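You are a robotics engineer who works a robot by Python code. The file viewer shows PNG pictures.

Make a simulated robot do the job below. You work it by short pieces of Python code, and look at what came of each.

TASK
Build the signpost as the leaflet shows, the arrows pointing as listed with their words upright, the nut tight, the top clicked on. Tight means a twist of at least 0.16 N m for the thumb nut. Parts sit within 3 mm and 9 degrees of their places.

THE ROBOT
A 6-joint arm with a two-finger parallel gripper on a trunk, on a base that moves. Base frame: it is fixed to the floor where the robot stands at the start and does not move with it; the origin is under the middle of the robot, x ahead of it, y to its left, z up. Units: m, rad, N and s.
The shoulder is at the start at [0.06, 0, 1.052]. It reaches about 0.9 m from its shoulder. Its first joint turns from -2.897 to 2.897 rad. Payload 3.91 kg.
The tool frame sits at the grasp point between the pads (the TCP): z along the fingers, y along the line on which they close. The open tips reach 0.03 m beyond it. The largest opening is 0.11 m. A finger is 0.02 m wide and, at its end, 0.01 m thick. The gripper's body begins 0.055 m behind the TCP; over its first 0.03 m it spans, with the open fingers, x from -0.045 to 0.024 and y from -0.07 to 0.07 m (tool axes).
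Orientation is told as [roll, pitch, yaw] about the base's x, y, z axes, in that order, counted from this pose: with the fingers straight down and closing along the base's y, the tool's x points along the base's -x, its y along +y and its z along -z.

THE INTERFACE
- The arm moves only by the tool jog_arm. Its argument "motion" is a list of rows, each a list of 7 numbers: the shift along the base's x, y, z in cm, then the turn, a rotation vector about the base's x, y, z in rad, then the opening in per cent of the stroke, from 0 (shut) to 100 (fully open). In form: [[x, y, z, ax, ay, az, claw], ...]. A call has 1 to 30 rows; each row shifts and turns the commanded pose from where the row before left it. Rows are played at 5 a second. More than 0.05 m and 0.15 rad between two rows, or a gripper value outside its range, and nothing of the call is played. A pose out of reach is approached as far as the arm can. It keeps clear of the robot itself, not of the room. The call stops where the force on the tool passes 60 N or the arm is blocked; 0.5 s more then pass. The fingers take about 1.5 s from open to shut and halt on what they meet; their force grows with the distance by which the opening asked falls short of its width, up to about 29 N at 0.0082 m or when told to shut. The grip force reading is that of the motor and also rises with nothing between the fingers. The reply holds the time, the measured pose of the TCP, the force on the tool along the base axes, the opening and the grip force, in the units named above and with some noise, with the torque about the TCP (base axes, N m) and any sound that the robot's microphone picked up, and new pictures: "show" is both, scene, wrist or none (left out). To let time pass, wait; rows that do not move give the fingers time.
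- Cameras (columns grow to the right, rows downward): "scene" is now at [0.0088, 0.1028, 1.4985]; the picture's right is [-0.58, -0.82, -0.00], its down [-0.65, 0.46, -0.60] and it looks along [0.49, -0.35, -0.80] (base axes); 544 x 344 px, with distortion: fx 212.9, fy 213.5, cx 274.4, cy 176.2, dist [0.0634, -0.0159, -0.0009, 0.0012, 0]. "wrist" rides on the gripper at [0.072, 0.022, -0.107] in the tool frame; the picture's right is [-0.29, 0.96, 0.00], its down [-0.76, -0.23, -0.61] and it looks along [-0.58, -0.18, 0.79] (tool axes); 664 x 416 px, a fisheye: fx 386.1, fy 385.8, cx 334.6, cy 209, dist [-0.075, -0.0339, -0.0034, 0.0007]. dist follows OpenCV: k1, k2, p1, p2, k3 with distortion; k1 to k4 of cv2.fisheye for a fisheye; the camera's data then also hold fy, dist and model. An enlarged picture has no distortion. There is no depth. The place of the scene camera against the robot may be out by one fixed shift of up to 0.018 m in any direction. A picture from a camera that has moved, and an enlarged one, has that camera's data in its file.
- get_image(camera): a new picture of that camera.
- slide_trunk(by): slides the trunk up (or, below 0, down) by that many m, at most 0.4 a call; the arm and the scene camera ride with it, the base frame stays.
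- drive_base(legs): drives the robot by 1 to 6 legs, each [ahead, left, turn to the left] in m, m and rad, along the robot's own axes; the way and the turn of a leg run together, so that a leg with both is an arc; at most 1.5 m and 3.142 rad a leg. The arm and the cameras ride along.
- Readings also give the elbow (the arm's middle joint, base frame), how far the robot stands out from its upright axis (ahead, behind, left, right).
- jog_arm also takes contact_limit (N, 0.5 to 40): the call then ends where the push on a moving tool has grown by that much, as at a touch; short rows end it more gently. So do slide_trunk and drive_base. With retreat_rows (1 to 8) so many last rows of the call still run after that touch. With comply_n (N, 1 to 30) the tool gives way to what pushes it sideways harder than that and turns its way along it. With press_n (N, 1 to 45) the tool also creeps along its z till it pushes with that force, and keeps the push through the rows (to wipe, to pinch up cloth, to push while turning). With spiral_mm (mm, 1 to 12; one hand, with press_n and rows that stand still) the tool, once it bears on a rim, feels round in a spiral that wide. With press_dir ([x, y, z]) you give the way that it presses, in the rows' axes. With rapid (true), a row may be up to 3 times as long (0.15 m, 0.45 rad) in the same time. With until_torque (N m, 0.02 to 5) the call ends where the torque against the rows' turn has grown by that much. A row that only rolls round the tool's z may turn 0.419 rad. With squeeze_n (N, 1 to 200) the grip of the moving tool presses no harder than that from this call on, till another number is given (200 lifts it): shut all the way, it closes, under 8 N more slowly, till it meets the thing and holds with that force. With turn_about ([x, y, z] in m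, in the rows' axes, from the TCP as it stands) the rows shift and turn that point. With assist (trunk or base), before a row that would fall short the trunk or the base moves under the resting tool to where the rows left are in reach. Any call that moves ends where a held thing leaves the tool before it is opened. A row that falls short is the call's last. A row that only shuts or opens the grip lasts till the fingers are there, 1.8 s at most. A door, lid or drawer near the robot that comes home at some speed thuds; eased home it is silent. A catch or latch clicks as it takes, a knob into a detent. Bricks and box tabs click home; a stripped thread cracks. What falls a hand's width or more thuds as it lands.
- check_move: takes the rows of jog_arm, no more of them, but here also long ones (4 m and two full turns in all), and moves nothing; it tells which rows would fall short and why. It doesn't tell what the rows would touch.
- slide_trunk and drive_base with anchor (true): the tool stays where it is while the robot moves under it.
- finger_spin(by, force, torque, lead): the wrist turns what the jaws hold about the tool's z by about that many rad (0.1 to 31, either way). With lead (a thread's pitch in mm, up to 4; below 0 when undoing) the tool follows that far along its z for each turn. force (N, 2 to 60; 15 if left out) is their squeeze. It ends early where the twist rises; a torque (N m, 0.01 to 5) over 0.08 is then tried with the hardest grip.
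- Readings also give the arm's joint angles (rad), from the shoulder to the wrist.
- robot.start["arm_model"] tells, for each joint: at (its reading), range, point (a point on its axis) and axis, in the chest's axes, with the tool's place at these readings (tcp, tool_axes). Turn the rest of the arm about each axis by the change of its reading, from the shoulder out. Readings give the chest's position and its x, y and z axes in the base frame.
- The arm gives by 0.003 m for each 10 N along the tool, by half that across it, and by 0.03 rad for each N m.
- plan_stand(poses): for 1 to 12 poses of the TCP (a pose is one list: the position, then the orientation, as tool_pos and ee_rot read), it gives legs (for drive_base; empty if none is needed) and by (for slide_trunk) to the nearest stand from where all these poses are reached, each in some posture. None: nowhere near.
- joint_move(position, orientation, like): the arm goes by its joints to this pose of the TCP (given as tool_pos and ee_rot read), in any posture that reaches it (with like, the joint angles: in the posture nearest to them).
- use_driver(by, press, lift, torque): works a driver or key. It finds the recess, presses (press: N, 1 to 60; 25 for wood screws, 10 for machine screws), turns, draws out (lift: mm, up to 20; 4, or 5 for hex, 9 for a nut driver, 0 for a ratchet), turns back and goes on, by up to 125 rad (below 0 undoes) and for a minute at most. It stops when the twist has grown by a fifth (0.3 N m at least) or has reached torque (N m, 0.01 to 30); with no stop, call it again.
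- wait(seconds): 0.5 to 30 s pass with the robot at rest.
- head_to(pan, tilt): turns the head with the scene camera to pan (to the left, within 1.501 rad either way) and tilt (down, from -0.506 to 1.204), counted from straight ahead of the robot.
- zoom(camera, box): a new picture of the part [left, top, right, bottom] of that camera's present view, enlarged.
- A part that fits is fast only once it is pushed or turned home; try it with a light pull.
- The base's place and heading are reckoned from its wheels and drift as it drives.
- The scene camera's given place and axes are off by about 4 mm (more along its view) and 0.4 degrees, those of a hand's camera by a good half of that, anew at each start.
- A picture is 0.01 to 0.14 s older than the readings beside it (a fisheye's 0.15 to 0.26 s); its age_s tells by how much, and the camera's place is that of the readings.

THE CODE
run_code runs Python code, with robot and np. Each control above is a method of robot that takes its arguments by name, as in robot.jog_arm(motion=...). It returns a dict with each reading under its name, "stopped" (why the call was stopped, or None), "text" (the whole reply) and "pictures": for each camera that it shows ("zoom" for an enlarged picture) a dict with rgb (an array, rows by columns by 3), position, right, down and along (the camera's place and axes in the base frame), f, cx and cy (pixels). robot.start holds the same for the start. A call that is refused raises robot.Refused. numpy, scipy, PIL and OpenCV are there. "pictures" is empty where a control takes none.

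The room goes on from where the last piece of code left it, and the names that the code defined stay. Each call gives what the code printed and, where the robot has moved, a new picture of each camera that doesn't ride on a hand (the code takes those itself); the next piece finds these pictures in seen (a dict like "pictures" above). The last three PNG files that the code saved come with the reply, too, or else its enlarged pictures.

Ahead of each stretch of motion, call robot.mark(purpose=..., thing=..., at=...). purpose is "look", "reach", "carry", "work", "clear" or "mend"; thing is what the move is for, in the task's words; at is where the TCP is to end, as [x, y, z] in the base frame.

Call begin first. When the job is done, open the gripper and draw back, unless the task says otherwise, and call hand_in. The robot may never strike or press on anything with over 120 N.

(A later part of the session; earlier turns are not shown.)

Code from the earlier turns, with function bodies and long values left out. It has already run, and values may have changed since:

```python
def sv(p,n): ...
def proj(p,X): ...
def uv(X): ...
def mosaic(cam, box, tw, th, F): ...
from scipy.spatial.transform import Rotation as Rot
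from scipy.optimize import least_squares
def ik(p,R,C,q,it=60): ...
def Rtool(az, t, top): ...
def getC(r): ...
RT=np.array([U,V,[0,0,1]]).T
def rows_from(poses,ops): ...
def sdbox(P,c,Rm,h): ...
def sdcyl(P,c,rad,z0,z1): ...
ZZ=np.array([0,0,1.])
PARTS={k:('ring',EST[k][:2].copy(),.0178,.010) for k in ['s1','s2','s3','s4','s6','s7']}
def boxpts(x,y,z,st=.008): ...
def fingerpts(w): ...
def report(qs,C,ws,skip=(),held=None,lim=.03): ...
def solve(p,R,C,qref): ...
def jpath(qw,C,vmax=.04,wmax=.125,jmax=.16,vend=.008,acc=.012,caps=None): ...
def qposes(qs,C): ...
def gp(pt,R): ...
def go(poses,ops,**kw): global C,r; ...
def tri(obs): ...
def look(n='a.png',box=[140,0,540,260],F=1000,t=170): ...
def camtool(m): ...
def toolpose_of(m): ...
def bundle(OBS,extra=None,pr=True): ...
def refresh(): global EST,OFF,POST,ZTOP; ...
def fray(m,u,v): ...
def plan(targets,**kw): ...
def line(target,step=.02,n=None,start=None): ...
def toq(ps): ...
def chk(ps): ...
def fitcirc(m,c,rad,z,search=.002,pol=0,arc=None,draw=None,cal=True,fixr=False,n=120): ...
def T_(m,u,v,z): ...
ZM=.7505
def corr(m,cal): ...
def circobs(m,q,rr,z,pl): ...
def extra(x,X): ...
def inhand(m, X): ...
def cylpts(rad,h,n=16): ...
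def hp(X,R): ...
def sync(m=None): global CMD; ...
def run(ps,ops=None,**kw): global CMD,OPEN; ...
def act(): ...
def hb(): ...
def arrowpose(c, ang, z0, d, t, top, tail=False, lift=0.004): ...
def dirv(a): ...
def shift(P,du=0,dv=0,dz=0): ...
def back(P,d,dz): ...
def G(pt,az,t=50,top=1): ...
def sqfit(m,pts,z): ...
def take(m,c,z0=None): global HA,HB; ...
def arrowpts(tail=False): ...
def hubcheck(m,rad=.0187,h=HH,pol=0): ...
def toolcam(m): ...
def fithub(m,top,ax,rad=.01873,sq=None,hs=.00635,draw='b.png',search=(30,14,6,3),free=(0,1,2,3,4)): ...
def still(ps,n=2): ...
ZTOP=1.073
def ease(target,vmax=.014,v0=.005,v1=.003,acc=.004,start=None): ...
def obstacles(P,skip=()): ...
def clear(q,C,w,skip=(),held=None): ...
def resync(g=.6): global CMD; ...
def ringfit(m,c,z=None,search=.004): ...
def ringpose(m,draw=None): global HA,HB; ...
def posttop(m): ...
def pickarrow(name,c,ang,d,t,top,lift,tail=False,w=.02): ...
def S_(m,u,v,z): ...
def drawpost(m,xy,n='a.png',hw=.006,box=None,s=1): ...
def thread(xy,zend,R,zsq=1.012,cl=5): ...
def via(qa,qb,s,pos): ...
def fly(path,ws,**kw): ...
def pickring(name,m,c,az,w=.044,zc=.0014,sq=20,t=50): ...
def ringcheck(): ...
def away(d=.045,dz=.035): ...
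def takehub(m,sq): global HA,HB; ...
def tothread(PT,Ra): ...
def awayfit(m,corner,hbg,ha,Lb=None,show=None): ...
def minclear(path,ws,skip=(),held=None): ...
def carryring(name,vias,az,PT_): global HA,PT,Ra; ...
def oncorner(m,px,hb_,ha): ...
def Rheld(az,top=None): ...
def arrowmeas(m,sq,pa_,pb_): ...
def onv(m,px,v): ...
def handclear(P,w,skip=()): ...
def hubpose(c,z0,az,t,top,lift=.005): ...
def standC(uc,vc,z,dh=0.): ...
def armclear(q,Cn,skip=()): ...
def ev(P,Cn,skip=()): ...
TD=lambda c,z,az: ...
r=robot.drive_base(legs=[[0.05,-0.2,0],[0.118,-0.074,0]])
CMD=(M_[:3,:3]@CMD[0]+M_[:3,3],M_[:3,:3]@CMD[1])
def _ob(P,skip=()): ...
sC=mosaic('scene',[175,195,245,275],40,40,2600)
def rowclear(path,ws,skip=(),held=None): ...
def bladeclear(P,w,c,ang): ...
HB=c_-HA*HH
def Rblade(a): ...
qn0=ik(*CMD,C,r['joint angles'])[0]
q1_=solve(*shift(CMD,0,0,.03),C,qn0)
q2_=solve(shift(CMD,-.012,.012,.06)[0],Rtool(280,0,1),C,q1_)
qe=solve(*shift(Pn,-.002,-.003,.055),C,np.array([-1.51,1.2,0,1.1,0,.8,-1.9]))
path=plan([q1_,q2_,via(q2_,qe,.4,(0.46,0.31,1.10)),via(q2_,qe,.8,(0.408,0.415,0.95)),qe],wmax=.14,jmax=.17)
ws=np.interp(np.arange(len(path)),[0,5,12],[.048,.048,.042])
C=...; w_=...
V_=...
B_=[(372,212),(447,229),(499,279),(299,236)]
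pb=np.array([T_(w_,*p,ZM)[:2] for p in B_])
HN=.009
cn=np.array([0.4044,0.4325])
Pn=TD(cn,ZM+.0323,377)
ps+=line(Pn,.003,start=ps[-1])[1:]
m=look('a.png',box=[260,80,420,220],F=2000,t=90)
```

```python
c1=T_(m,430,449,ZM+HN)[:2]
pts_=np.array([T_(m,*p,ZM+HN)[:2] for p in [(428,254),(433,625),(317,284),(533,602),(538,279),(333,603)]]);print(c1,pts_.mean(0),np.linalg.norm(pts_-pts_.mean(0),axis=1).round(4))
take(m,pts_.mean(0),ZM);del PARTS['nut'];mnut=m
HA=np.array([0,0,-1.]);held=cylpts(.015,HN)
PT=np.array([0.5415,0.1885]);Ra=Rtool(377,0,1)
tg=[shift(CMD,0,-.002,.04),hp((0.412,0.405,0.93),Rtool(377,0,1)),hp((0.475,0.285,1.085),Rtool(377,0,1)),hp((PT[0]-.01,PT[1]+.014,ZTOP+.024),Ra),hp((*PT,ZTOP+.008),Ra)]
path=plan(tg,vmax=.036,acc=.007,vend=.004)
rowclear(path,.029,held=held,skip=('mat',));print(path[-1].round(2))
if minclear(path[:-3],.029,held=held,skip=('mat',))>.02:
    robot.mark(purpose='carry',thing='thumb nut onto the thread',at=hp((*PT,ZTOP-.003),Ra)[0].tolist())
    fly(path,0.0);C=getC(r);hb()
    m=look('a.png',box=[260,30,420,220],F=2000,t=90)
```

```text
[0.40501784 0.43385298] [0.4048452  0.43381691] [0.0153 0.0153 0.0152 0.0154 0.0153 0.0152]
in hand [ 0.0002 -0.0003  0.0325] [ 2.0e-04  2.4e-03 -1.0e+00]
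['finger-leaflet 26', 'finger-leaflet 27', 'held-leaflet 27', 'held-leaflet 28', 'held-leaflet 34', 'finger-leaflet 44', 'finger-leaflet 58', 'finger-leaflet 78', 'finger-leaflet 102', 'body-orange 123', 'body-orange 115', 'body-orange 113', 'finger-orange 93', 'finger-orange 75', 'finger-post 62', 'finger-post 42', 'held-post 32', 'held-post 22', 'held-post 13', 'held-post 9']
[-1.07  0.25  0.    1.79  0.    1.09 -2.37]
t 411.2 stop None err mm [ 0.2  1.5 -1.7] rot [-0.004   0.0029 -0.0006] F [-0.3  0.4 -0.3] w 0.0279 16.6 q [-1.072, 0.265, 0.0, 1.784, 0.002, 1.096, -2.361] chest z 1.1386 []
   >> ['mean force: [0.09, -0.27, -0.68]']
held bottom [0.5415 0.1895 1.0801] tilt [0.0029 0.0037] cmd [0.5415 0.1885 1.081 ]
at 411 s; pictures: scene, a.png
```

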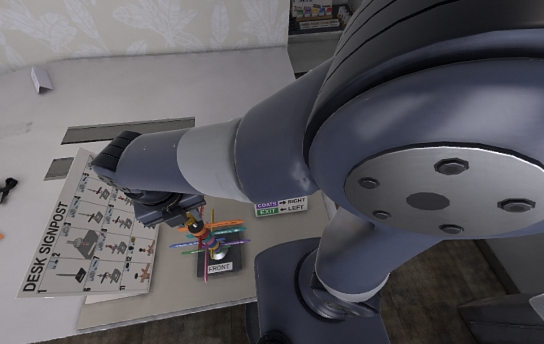

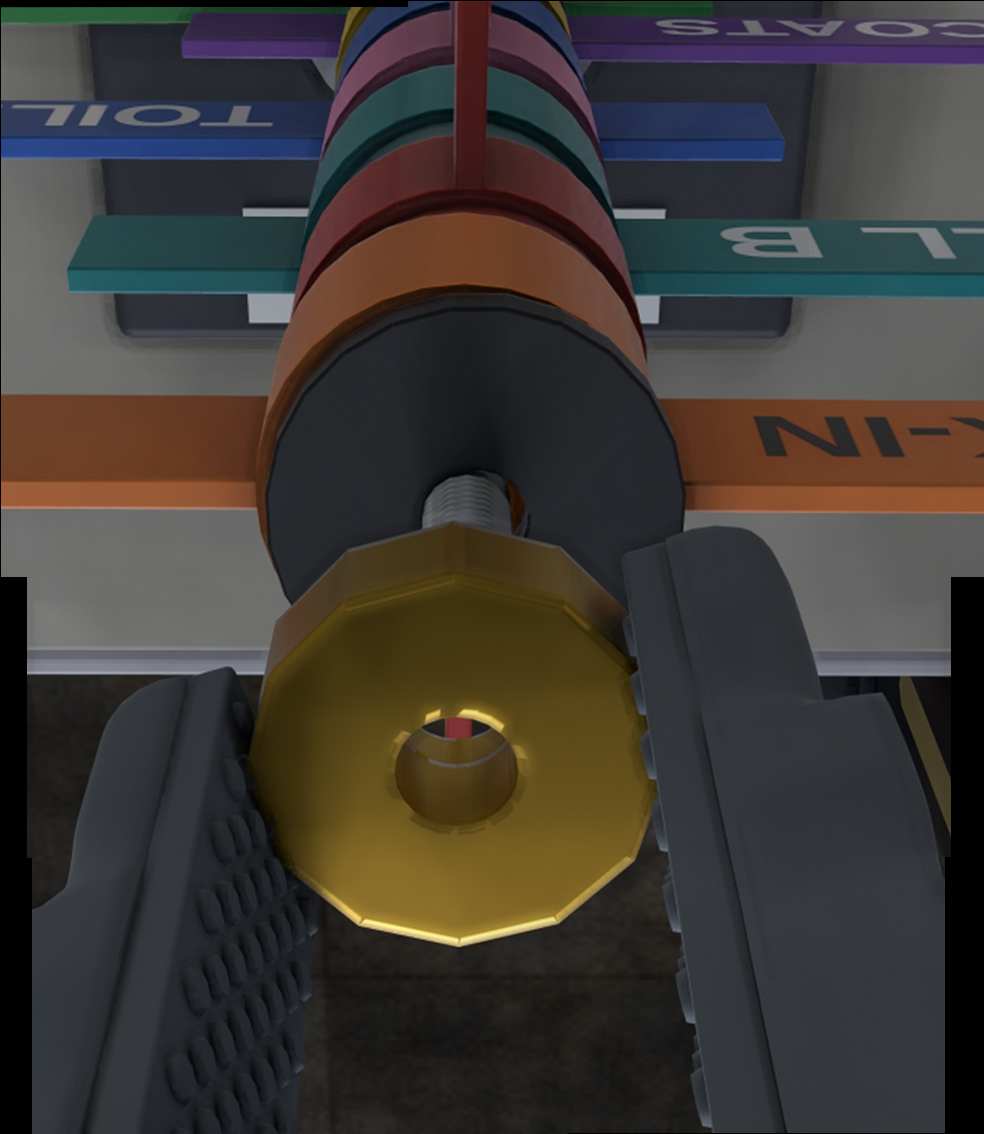

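```python
for z_ in (1.043,1.044,1.045,1.046):
    print('washer',z_,fitcirc(m,(0.5415,0.188),.0193,z_,search=.002,pol=1,arc=[(60,115),(-115,-60)]))
# vertices of the washer's top face
for z_ in (1.043,1.045):
    pts_=np.array([T_(m,*p,z_)[:2] for p in [(266,497),(276,445),(298,400),(333,360),(378,329),(432,311),(490,308),(546,319),(595,343),(636,382),(665,428),(684,486),(682,536),(273,553)]])
    so=least_squares(lambda x:np.linalg.norm(pts_-x[:2],axis=1)-x[2],[.54,.19,.019]);print(z_,so.x.round(4),np.abs(so.fun).max().round(4))
for z_ in (1.043,1.045): print('thread foot',T_(m,467,475,z_).round(4),T_(m,423,515,z_+.002).round(4),T_(m,511,515,z_+.002).round(4))
for z_ in (1.039,1.041): print('blade',T_(m,100,481,z_).round(4),T_(m,100,507,z_).round(4),T_(m,900,486,z_).round(4),T_(m,900,512,z_).round(4))
print('red',T_(m,470,100,1.009).round(4),T_(m,458,728,1.009).round(4))
p,R=toolpose_of(m);print(uv(p+R@HB), T_(m,457,770,uv(p+R@HB)[2]+HN))
```

```text
washer 1.043 (array([0.54116174, 0.18731829]), np.float64(0.019052602419628577), np.float64(0.75))
washer 1.044 (array([0.54159852, 0.18733999]), np.float64(0.018941508187712442), np.float64(0.7416666666666667))
washer 1.045 (array([0.54202053, 0.18736101]), np.float64(0.018831134027192557), np.float64(0.7416666666666667))
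washer 1.046 (array([0.54244249, 0.18738307]), np.float64(0.018721433421042752), np.float64(0.7333333333333333))
1.043 [0.5413 0.1873 0.0189] 0.0002
1.045 [0.5422 0.1874 0.0187] 0.0002
thread foot [0.5455 0.188  1.043 ] [0.5426 0.192  1.045 ] [0.5425 0.1841 1.045 ]
thread foot [0.5463 0.1881 1.045 ] [0.5434 0.192  1.047 ] [0.5434 0.1842 1.047 ]
blade [0.5435 0.2216 1.039 ] [0.541  0.2219 1.039 ] [0.5426 0.148  1.039 ] [0.5401 0.1477 1.039 ]
blade [0.5443 0.2212 1.041 ] [0.5418 0.2215 1.041 ] [0.5434 0.1485 1.041 ] [0.5409 0.1482 1.041 ]
red [0.5691 0.1873 1.009 ] [0.5014 0.1884 1.009 ]
[0.5415 0.1895 1.0801] [0.54172755 0.18948054 1.0891    ]
at 411 s; pictures: none, as the robot has not moved
```

```python
PT=np.array([0.5415,0.1871])
a_=line(hp((*PT,1.075),Ra),.003);b_=line(hp((*PT,1.063),Ra),.0013,start=a_[-1])
run(a_+b_[1:],0.0,contact_limit=3);hb()
m=look('a.png',box=[260,80,420,220],F=2000,t=90)
```

```text
t 413.4 stop stopped in row 8: the force on the tool changed by as much as was asked; the commanded pose now lies on the row's line, as far along as the tool got err mm [-0.5  1.6  7.5] rot [-0.004   0.0029 -0.0006] F [-0.1 -0.3 -0.1] w 0.0272 17.0 q [-1.07, 0.278, 0.0, 1.798, 0.002, 1.072, -2.363] chest z 1.1386 []
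   >> ["stopped in row 8: the force on the tool changed by as much as was asked; the commanded pose now lies on the row's line, as far along as the tool got"]
held bottom [0.5425 0.1903 1.0705] tilt [0.0017 0.0045] cmd [0.5415 0.1871 1.0705]
at 413 s; pictures: scene, a.png
```

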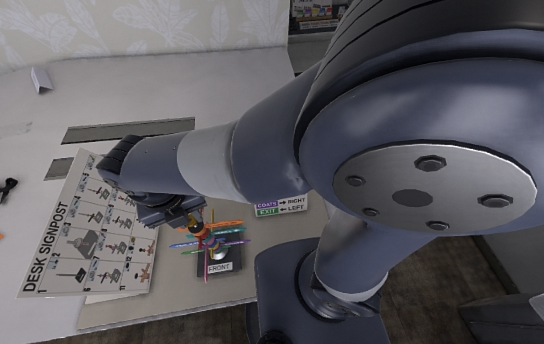

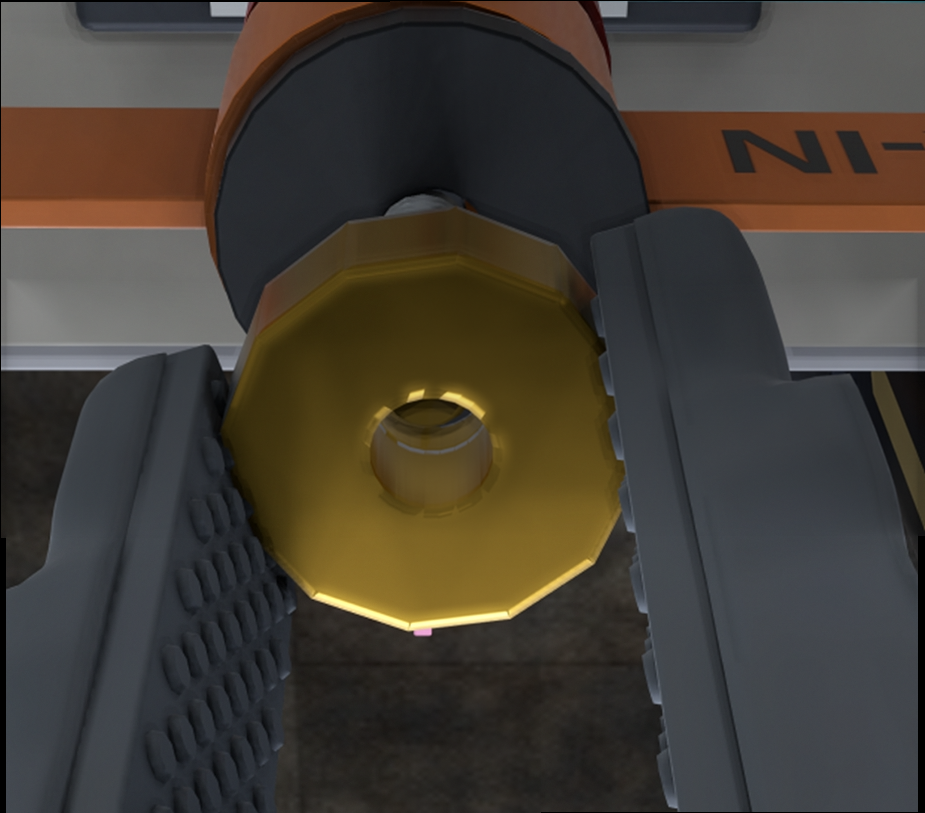

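```python
m=look('a.png',box=[290,110,390,200],F=3200,t=60)
p,R=toolpose_of(m);print(uv(p),uv(p+R@HB))
for i in range(3): print(uv(act()[0]))
print(r['text'])
z=robot.zoom(camera='scene',box=[180,205,215,240])['pictures']['zoom'];sv(z,'b.png')
```

```text
[0.5424 0.1901 1.103 ] [0.5425 0.1903 1.0705]
[0.5424 0.1901 1.103 ]
[0.5424 0.1901 1.103 ]
[0.5424 0.1901 1.103 ]
clock: 413.4
tool_pos: [0.4992, -0.2809, 1.103]
ee_rot: [0.003, -0.004, 2.59]
ft_force: [-0.3, -0.1, -0.1]
moment: [0.01, 0.02, 0.01]
grip_width: 0.0272
finger_force: 17.0
joint angles: [-1.07, 0.278, 0.0, 1.798, 0.002, 1.072, -2.363]
elbow: [0.2261, -0.3434, 1.4956]
joints allow a turn about the tool's z of: [5.236, -0.524]
trunk travel left (down, up): [-0.58, 0.01]
robot x, y, heading: [0.1208, -0.3169, -0.841]
stands out: [0.329, 0.296, 0.369, 0.296]
chest position: [0.1201, -0.3158, 1.1386]
chest axes: [[0.666, -0.7459, -0.0001], [0.7459, 0.666, -0.0011], [0.0008, 0.0007, 1.0]]
head pan, tilt: [-0.15, 1.028]
stopped in row 8: the force on the tool changed by as much as was asked; the commanded pose now lies on the row's line, as far along as the tool got
at 413 s; pictures: a.png, b.png
```

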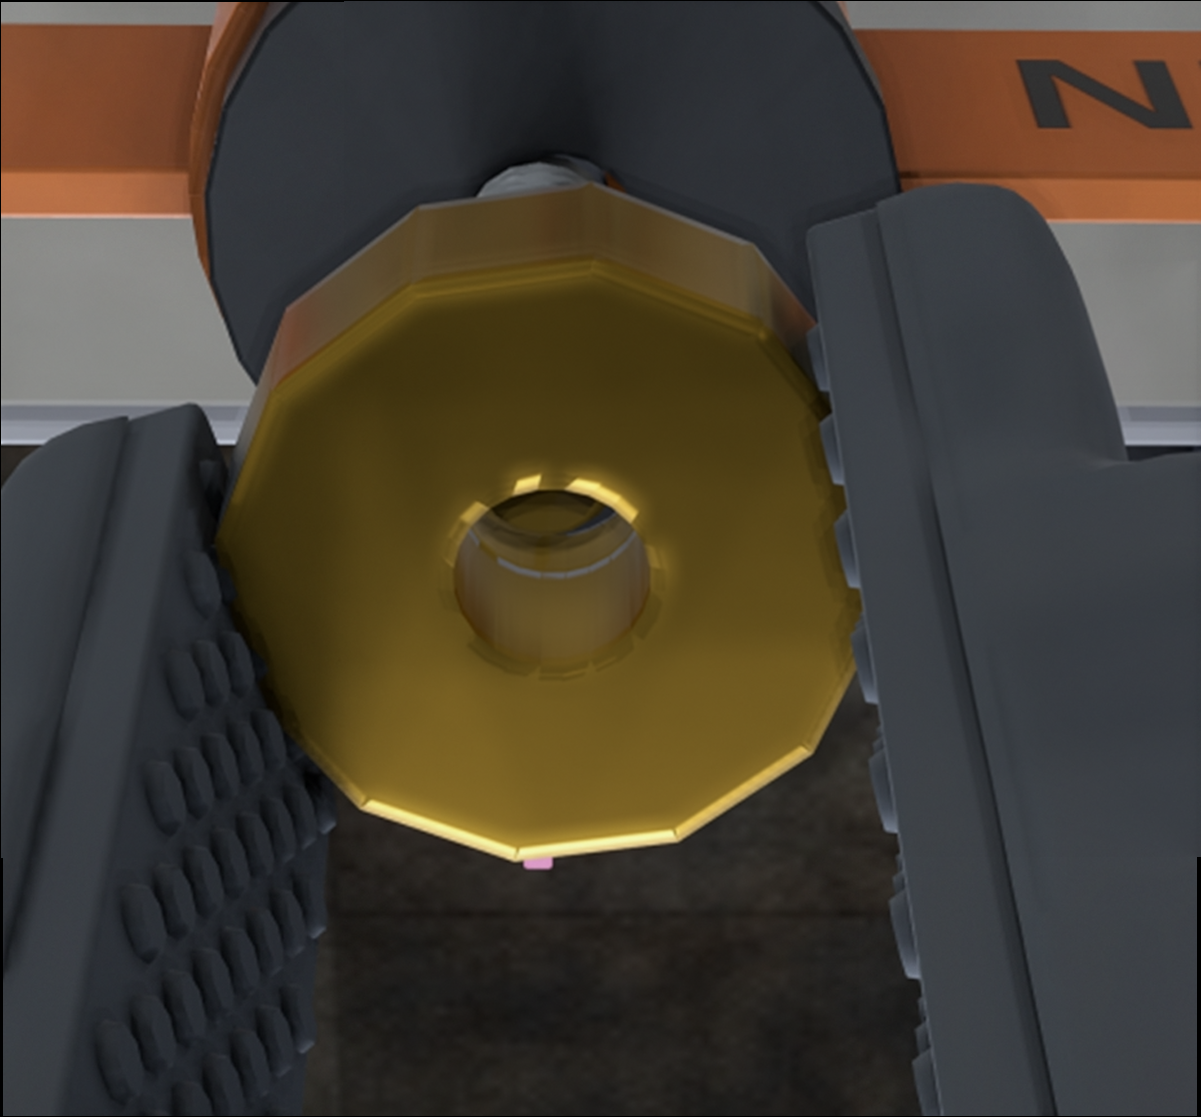

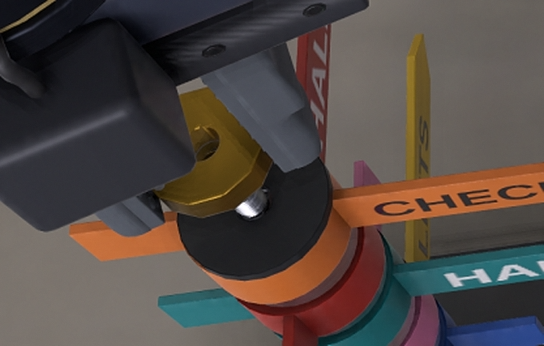

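```python
def nutfit(m,top,bot,x0=None):
    tc=toolcam(m);top=np.array(top,float);bot=np.array(bot,float)
    def model(x):
        R_=Rot.from_rotvec([x[3],x[4],0]).as_matrix();a=np.radians(np.arange(12)*30)+x[5]
        V=np.c_[np.cos(a),np.sin(a),0*a]*x[6]
        return x[:3]+(V+[0,0,-HN])@R_.T,x[:3]+V@R_.T
    def res(x):
        T,B=model(x);T=proj(tc,T);B=proj(tc,B)
        return np.r_[np.concatenate([T[np.linalg.norm(T-p,axis=1).argmin()]-p for p in top]),np.concatenate([B[np.linalg.norm(B-p,axis=1).argmin()]-p for p in bot]),(x[6]-.01525)/.00002]
    best=min((least_squares(res,np.r_[HB,0,0,a0,.01525],x_scale=[.001]*3+[.05]*3+[.001]) for a0 in (0,.13,.26,.39)),key=lambda s:s.cost)
    x=best.x;print('bottom mm',(x[:3]*1000).round(2),'rot x,y deg',np.degrees(x[3:5]).round(1),'spin',np.degrees(x[5]).round(1),'rms',np.sqrt(np.mean(best.fun**2)).round(2));return x
x0_=nutfit(mnut,[(428,254),(433,625),(317,284),(533,602),(538,279),(333,603),(606,541),(241,357)],[(427,200),(532,225),(321,229),(250,299)])
x1_=nutfit(m,[(594,257),(762,328),(812,753),(679,843),(518,862),(360,806),(216,542),(272,397),(412,284)],[(596,183),(754,245),(417,207),(289,308)])
mm=look('b.png',box=[260,30,420,220],F=2000,t=90)
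p,R=toolpose_of(mm);print('tool',uv(p),'x axis',(RT.T@R[:,0]).round(2),'y axis',(RT.T@R[:,1]).round(2))
for z_ in (1.042,1.043,1.044): print(z_,fitcirc(mm,(0.542,0.189),.019,z_,search=.002,pol=1,arc=[(60,110),(-110,-60)]))
for z_ in (1.070,1.071,1.072): print(z_,T_(m,547,535,z_).round(4))
print('nut bottom',uv(p+R@x1_[:3]))
```

```text
bottom mm [ 0.34 -0.2  32.27] rot x,y deg [-0.4 -0.2] spin 16.3 rms 1.08
bottom mm [-0.27 -0.16 32.15] rot x,y deg [-0.4 -2.4] spin 23.6 rms 1.86
tool [0.5424 0.1901 1.103 ] x axis [ 0.96  0.29 -0.  ] y axis [ 0.29 -0.96  0.  ]
1.042 (array([0.54204102, 0.1897221 ]), np.float64(0.019021504059683822), np.float64(0.6666666666666666))
1.043 (array([0.54249399, 0.18974048]), np.float64(0.01889932571727906), np.float64(0.6833333333333333))
1.044 (array([0.54293632, 0.18975202]), np.float64(0.0187862347652017), np.float64(0.675))
1.07 [0.5392 0.1904 1.07  ]
1.071 [0.5398 0.1904 1.071 ]
1.072 [0.5403 0.1904 1.072 ]
nut bottom [0.5421 0.1901 1.0709]
at 413 s; pictures: b.png
```

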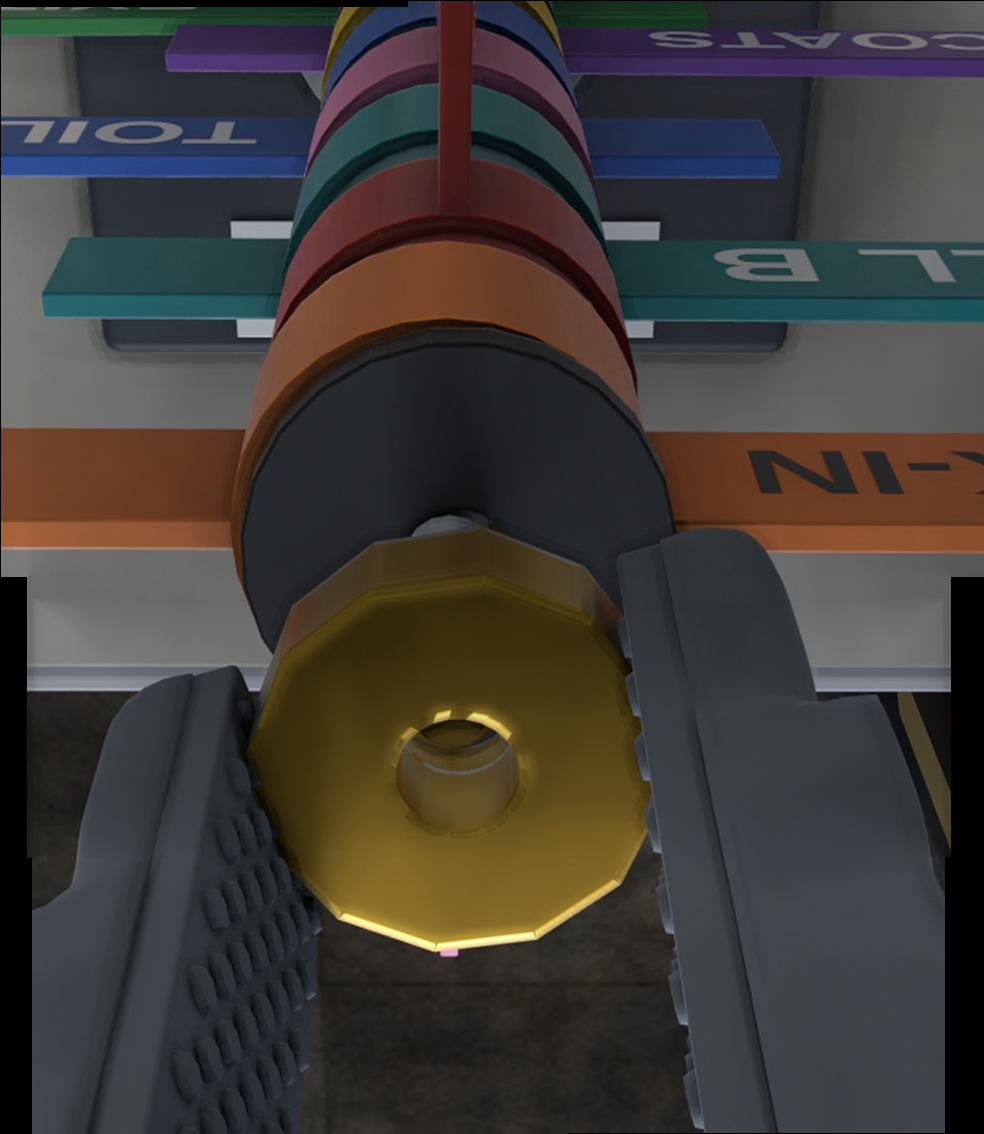

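```python
robot.mark(purpose='work',thing='thumb nut: start it on the thread',at=(CMD[0]-ZZ*.002).tolist())
zb=uv(act()[0])[2]
angs=[.15,.25]+[.35]*12+[.2]
r=robot.jog_arm(motion=[[0,0,0,0,0,-a,0] for a in angs],press_n=4,until_torque=.12)
print(r['text']);print(uv(act()[0]),zb)
m=look('a.png',box=[260,60,420,220],F=2000,t=90)
```

```text
clock: 416.9
tool_pos: [0.4988, -0.2822, 1.0904]
ee_rot: [0.0, -0.003, -2.212]
ft_force: [-0.8, 0.1, -0.1]
moment: [0.0, -0.04, -0.02]
grip_width: 0.0272
finger_force: 17.0
joint angles: [-1.07, 0.297, 0.0, 1.82, -0.002, 1.025, 2.44]
elbow: [0.2356, -0.3442, 1.4947]
joints allow a turn about the tool's z of: [0.524, -5.411]
trunk travel left (down, up): [-0.58, 0.01]
robot x, y, heading: [0.1207, -0.3169, -0.841]
stands out: [0.296, 0.296, 0.409, 0.296]
chest position: [0.1201, -0.3158, 1.1386]
chest axes: [[0.6661, -0.7459, -0.0001], [0.7459, 0.6661, -0.0011], [0.0009, 0.0007, 1.0]]
head pan, tilt: [-0.15, 1.028]
[0.5429 0.1871 1.091 ] 1.103
at 417 s; pictures: scene, a.png
```

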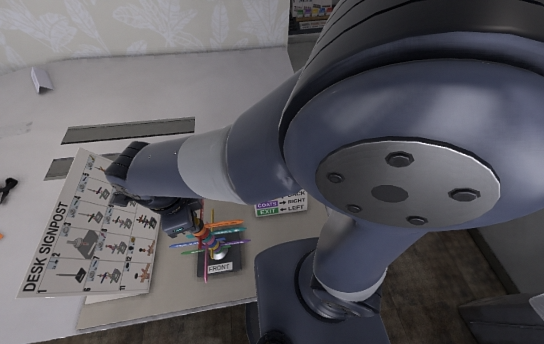

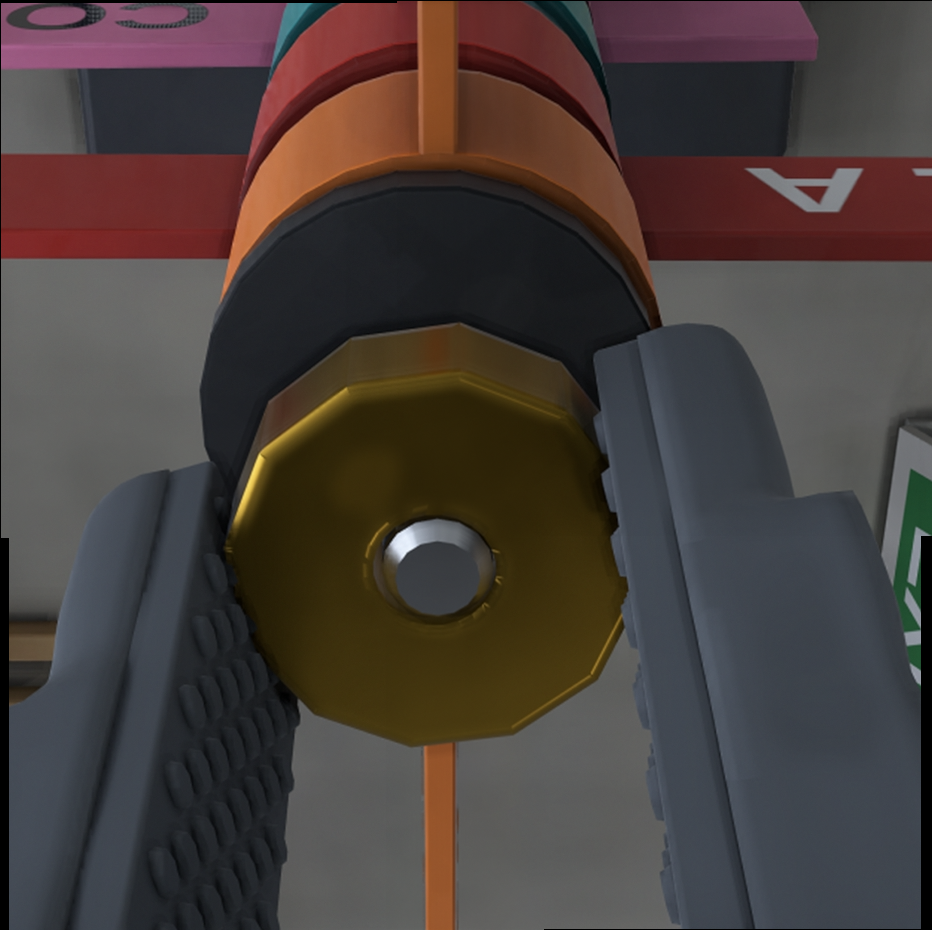

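```python
sync()
ps=line(shift(CMD,0,0,-.0135),.0015)
run(ps,0.0,contact_limit=3.5);print(r['text']);print(uv(act()[0]))
m=look('a.png',box=[260,60,420,220],F=2000,t=90)
```

```text
t 418.6 stop stopped in row 6: the force on the tool changed by as much as was asked; the commanded pose now lies on the row's line, as far along as the tool got err mm [-1.1  1.2  6.9] rot [-0.0012 -0.0006  0.004 ] F [-0.1 -0.9 -1.1] w 0.0272 17.1 q [-1.07, 0.307, 0.0, 1.827, -0.002, 1.007, 2.438] chest z 1.1386 []
   >> ["stopped in row 6: the force on the tool changed by as much as was asked; the commanded pose now lies on the row's line, as far along as the tool got"]
clock: 418.6
tool_pos: [0.4997, -0.2815, 1.0844]
ee_rot: [0.0, -0.003, -2.208]
ft_force: [-0.7, -0.5, -1.1]
moment: [-0.05, 0.0, 0.01]
grip_width: 0.0272
finger_force: 17.1
joint angles: [-1.07, 0.307, 0.0, 1.827, -0.002, 1.007, 2.438]
elbow: [0.2371, -0.3401, 1.4955]
joints allow a turn about the tool's z of: [0.524, -5.411]
trunk travel left (down, up): [-0.579, 0.011]
robot x, y, heading: [0.1208, -0.3169, -0.841]
stands out: [0.296, 0.296, 0.41, 0.296]
chest position: [0.1201, -0.3158, 1.1386]
chest axes: [[0.6661, -0.7459, -0.0001], [0.7459, 0.6661, -0.001], [0.0009, 0.0006, 1.0]]
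head pan, tilt: [-0.15, 1.028]
stopped in row 6: the force on the tool changed by as much as was asked; the commanded pose now lies on the row's line, as far along as the tool got
[0.5438 0.1888 1.0847]
at 419 s; pictures: scene, a.png
```

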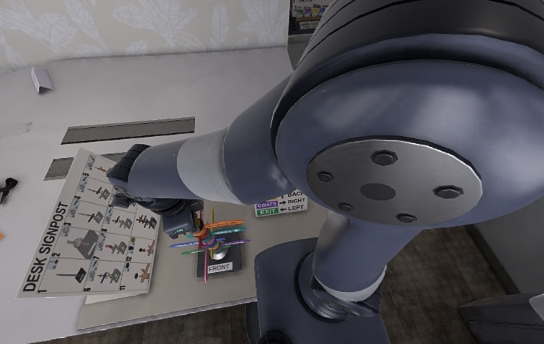

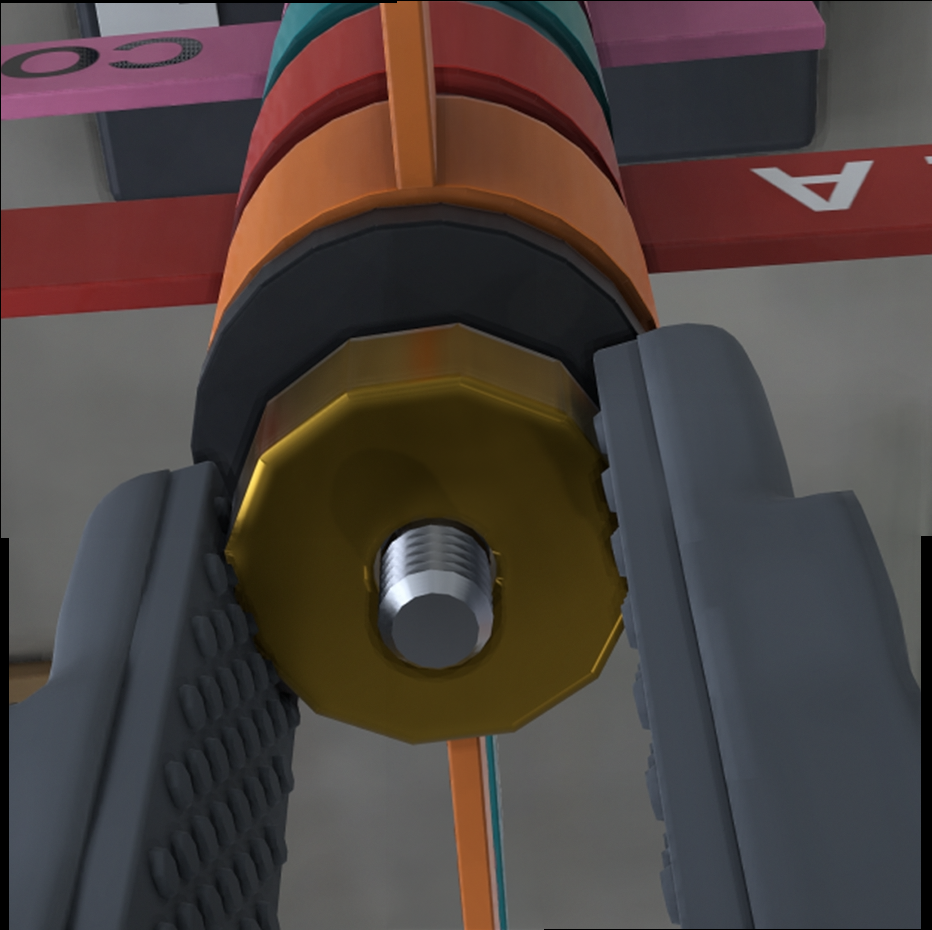

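```python
sE=mosaic('scene',[165,195,255,290],40,40,2400);sv(sE,'b.png')
mm=look('a.png',box=[140,0,540,260],F=1000,t=170)
print(robot.wait(seconds=.5)['text'])
```

```text
clock: 419.1
tool_pos: [0.4997, -0.2815, 1.0844]
ee_rot: [0.0, -0.003, -2.208]
ft_force: [-0.9, -1.8, -0.8]
mean force: [-0.43, -0.54, -1.84]
moment: [0.0, -0.03, 0.03]
grip_width: 0.0275
finger_force: 17.1
joint angles: [-1.07, 0.307, 0.0, 1.827, -0.002, 1.007, 2.438]
elbow: [0.2371, -0.3401, 1.4955]
trunk travel left (down, up): [-0.579, 0.011]
robot x, y, heading: [0.1208, -0.3169, -0.841]
stands out: [0.296, 0.296, 0.41, 0.296]
chest position: [0.1201, -0.3158, 1.1386]
chest axes: [[0.6661, -0.7459, -0.0001], [0.7459, 0.6661, -0.001], [0.0009, 0.0006, 1.0]]
head pan, tilt: [-0.15, 1.028]
at 419 s; pictures: scene, b.png, a.png
```

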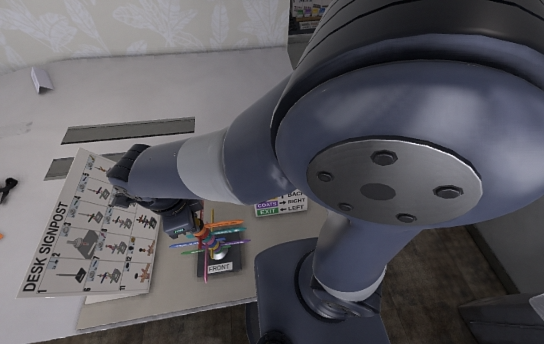

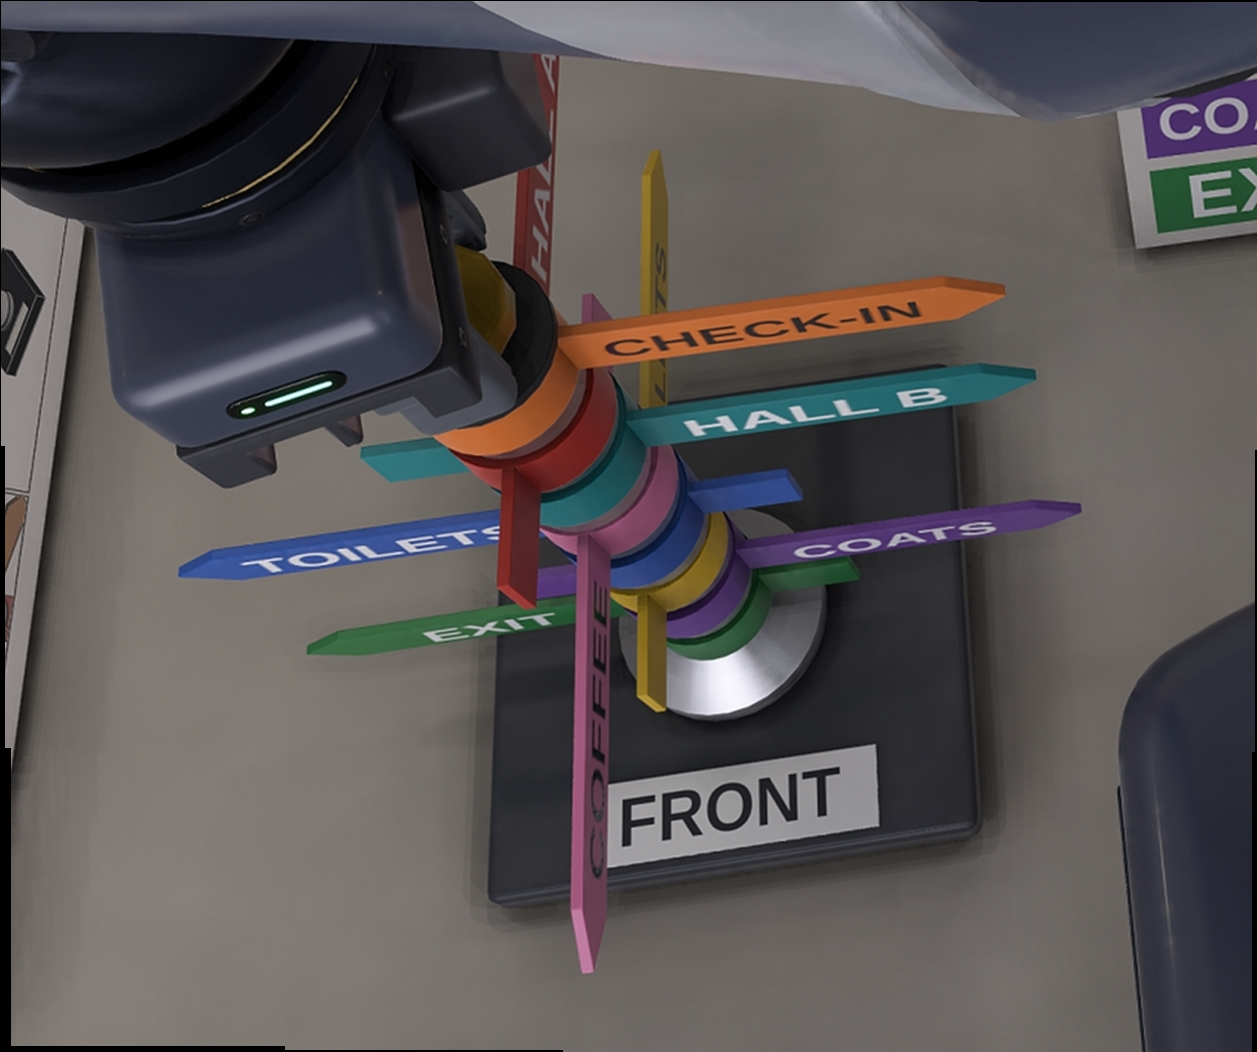

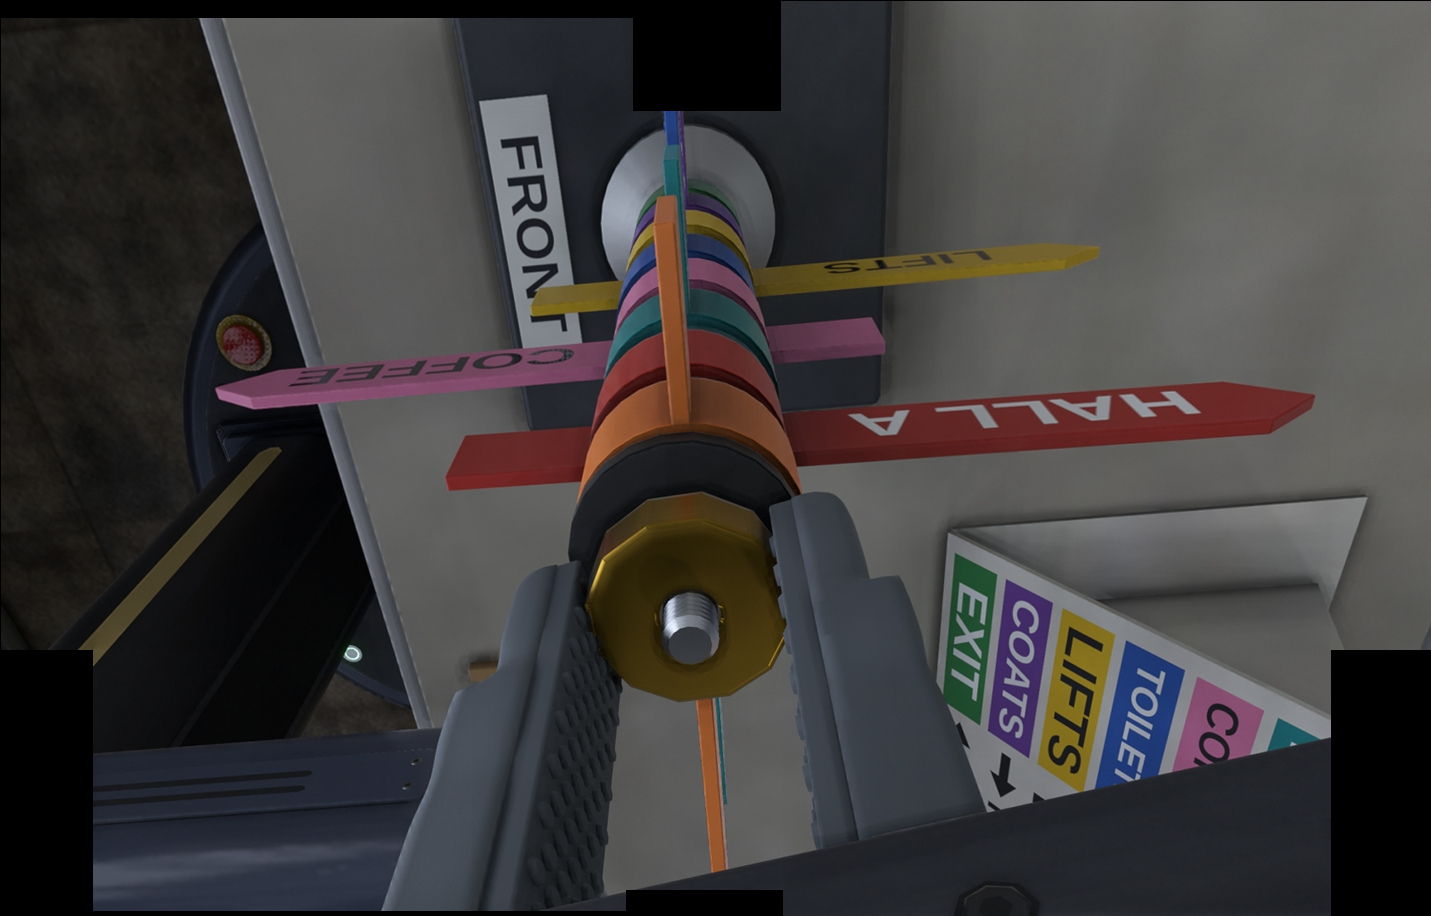

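```python
d1=S_(sC,1003,408,.969)-S_(sC,76,622,.905);d2=S_(sE,1035,374,.969)-S_(sE,179,573,.905);print(np.degrees(np.arctan2(d1[1],d1[0])),np.degrees(np.arctan2(d2[1],d2[0])),S_(sC,1003,408,.969),S_(sE,1035,374,.969))
mn0=m
robot.mark(purpose='work',thing='thumb nut: spin it down and tighten',at=(act()[0]-ZZ*.009).tolist())
r=robot.finger_spin(by=15,force=15,torque=.24,lead=1.25);print(r['text']);print(uv(act()[0]))
m=look('a.png',box=[260,60,420,220],F=2000,t=90)
```

```text
-90.16008084395172 -90.08129878711422 [0.54255605 0.07003882 0.969     ] [0.54299078 0.06995255 0.969     ]
clock: 474.3
tool_pos: [0.5012, -0.2808, 1.0822]
ee_rot: [-0.008, -0.008, -1.516]
ft_force: [-0.3, -0.8, 0.1]
mean force: [0.04, -0.16, -0.25]
moment: [0.01, 0.04, -0.02]
grip_width: 0.0423
finger_force: 0.1
joint angles: [-1.072, 0.318, 0.0, 1.822, -0.005, 1.009, 1.751]
elbow: [0.2439, -0.3403, 1.4951]
trunk travel left (down, up): [-0.58, 0.01]
robot x, y, heading: [0.1208, -0.3169, -0.841]
stands out: [0.296, 0.296, 0.397, 0.296]
chest position: [0.1201, -0.3158, 1.1386]
chest axes: [[0.6661, -0.7459, -0.0001], [0.7459, 0.6661, -0.0011], [0.0008, 0.0007, 1.0]]
head pan, tilt: [-0.15, 1.028]
fingers rolled: 14.992
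strokes: 6
[0.544 0.189 1.082]
at 474 s; pictures: scene, a.png
```

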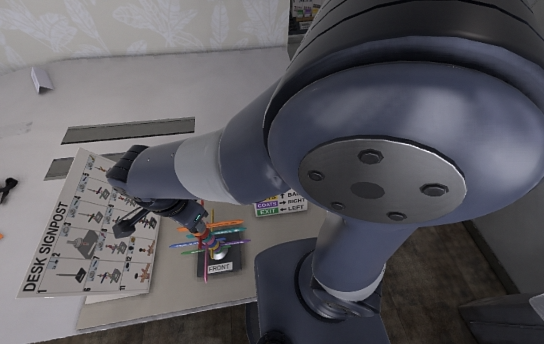

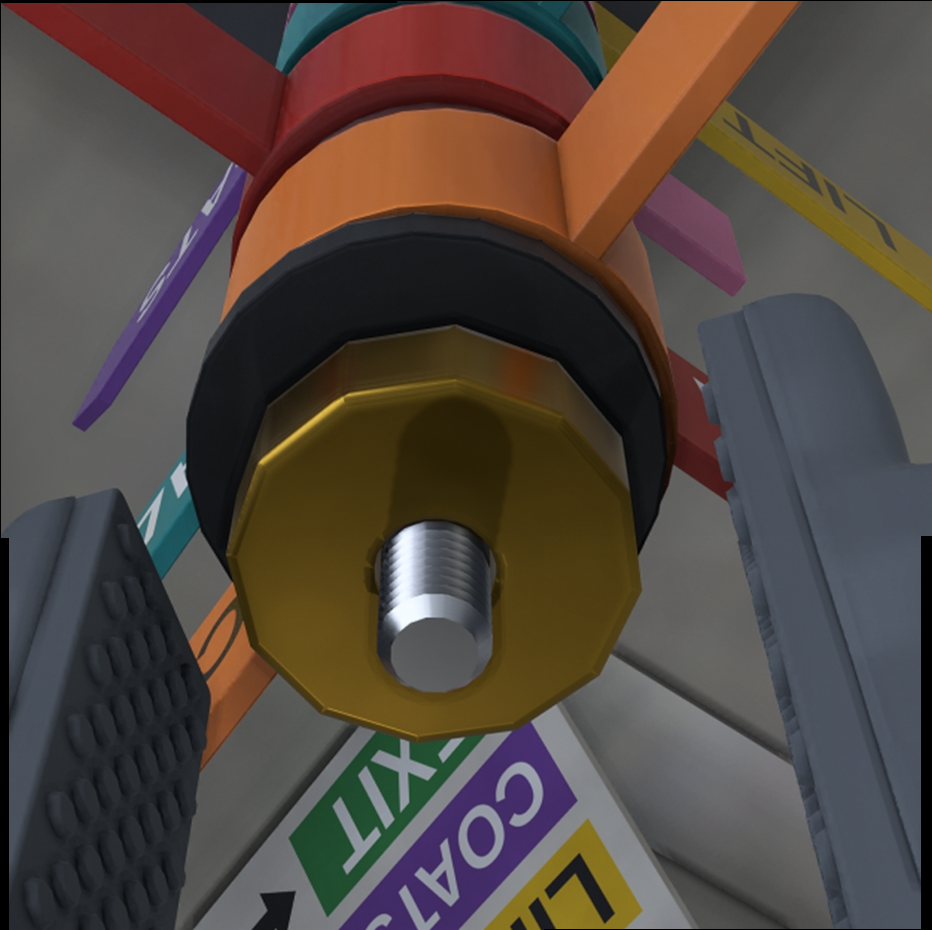

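```python
r=robot.finger_spin(by=31,force=15,torque=.24,lead=1.25);print(r['text']);print(uv(act()[0]))
m=look('a.png',box=[260,60,420,220],F=2000,t=90)
```

```text
clock: 541.1
tool_pos: [0.5016, -0.2809, 1.0787]
ee_rot: [-0.016, -0.009, -2.391]
ft_force: [-0.4, 0.5, 0.5]
mean force: [-0.26, -0.16, -0.39]
moment: [0.01, -0.01, 0.01]
grip_width: 0.0423
finger_force: 0.1
joint angles: [-1.065, 0.328, 0.0, 1.822, 0.012, 1.007, 2.608]
elbow: [0.2442, -0.3384, 1.4941]
trunk travel left (down, up): [-0.579, 0.011]
robot x, y, heading: [0.1208, -0.3169, -0.841]
stands out: [0.296, 0.296, 0.41, 0.296]
chest position: [0.1201, -0.3158, 1.1386]
chest axes: [[0.6661, -0.7459, -0.0001], [0.7459, 0.6661, -0.0011], [0.0009, 0.0007, 1.0]]
head pan, tilt: [-0.15, 1.028]
fingers rolled: 19.722
strokes: 7
[0.5434 0.1889 1.0797]
at 541 s; pictures: scene, a.png
```

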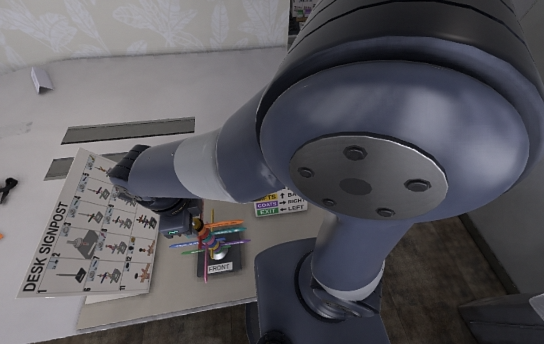

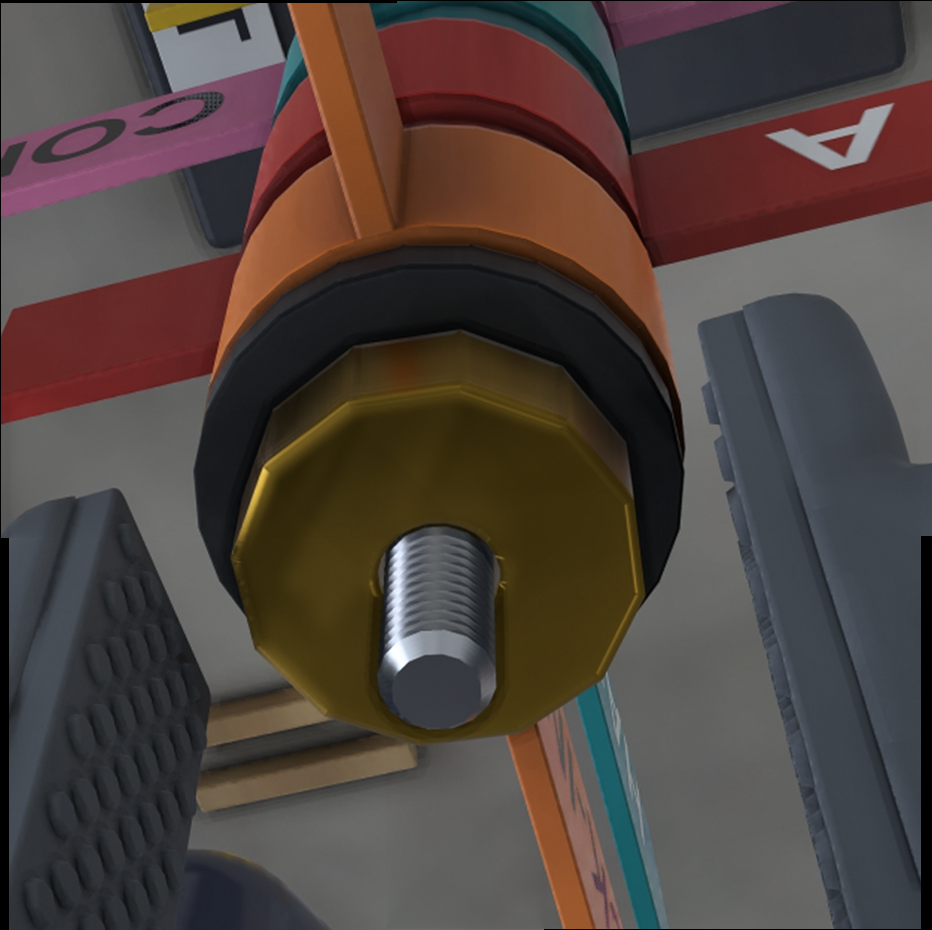

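```python
print(r['stopped'])
r=robot.finger_spin(by=31,force=15,torque=.24,lead=1.25);print(r['text']);print(r['stopped'],uv(act()[0]))
m=look('a.png',box=[260,60,420,220],F=2000,t=90)
```

```text
None
clock: 562.7
tool_pos: [0.5016, -0.2806, 1.0782]
ee_rot: [-0.002, 0.021, -0.002]
ft_force: [0.8, 0.4, -0.6]
mean force: [-0.13, 0.0, 0.21]
moment: [0.02, 0.0, 0.02]
grip_width: 0.0425
finger_force: 0.0
joint angles: [-1.068, 0.332, 0.0, 1.82, 0.005, 1.009, 0.227]
elbow: [0.2468, -0.3403, 1.4914]
trunk travel left (down, up): [-0.58, 0.01]
robot x, y, heading: [0.1208, -0.3169, -0.841]
stands out: [0.296, 0.296, 0.368, 0.296]
chest position: [0.1201, -0.3158, 1.1386]
chest axes: [[0.6661, -0.7459, -0.0001], [0.7459, 0.6661, -0.0011], [0.0009, 0.0007, 1.0]]
head pan, tilt: [-0.15, 1.028]
fingers rolled: 1.623
strokes: 3
stopped: the twist at the wrist rose to the torque asked for
the twist at the wrist rose to the torque asked for [0.5438 0.1913 1.0786]
at 563 s; pictures: scene, a.png
```

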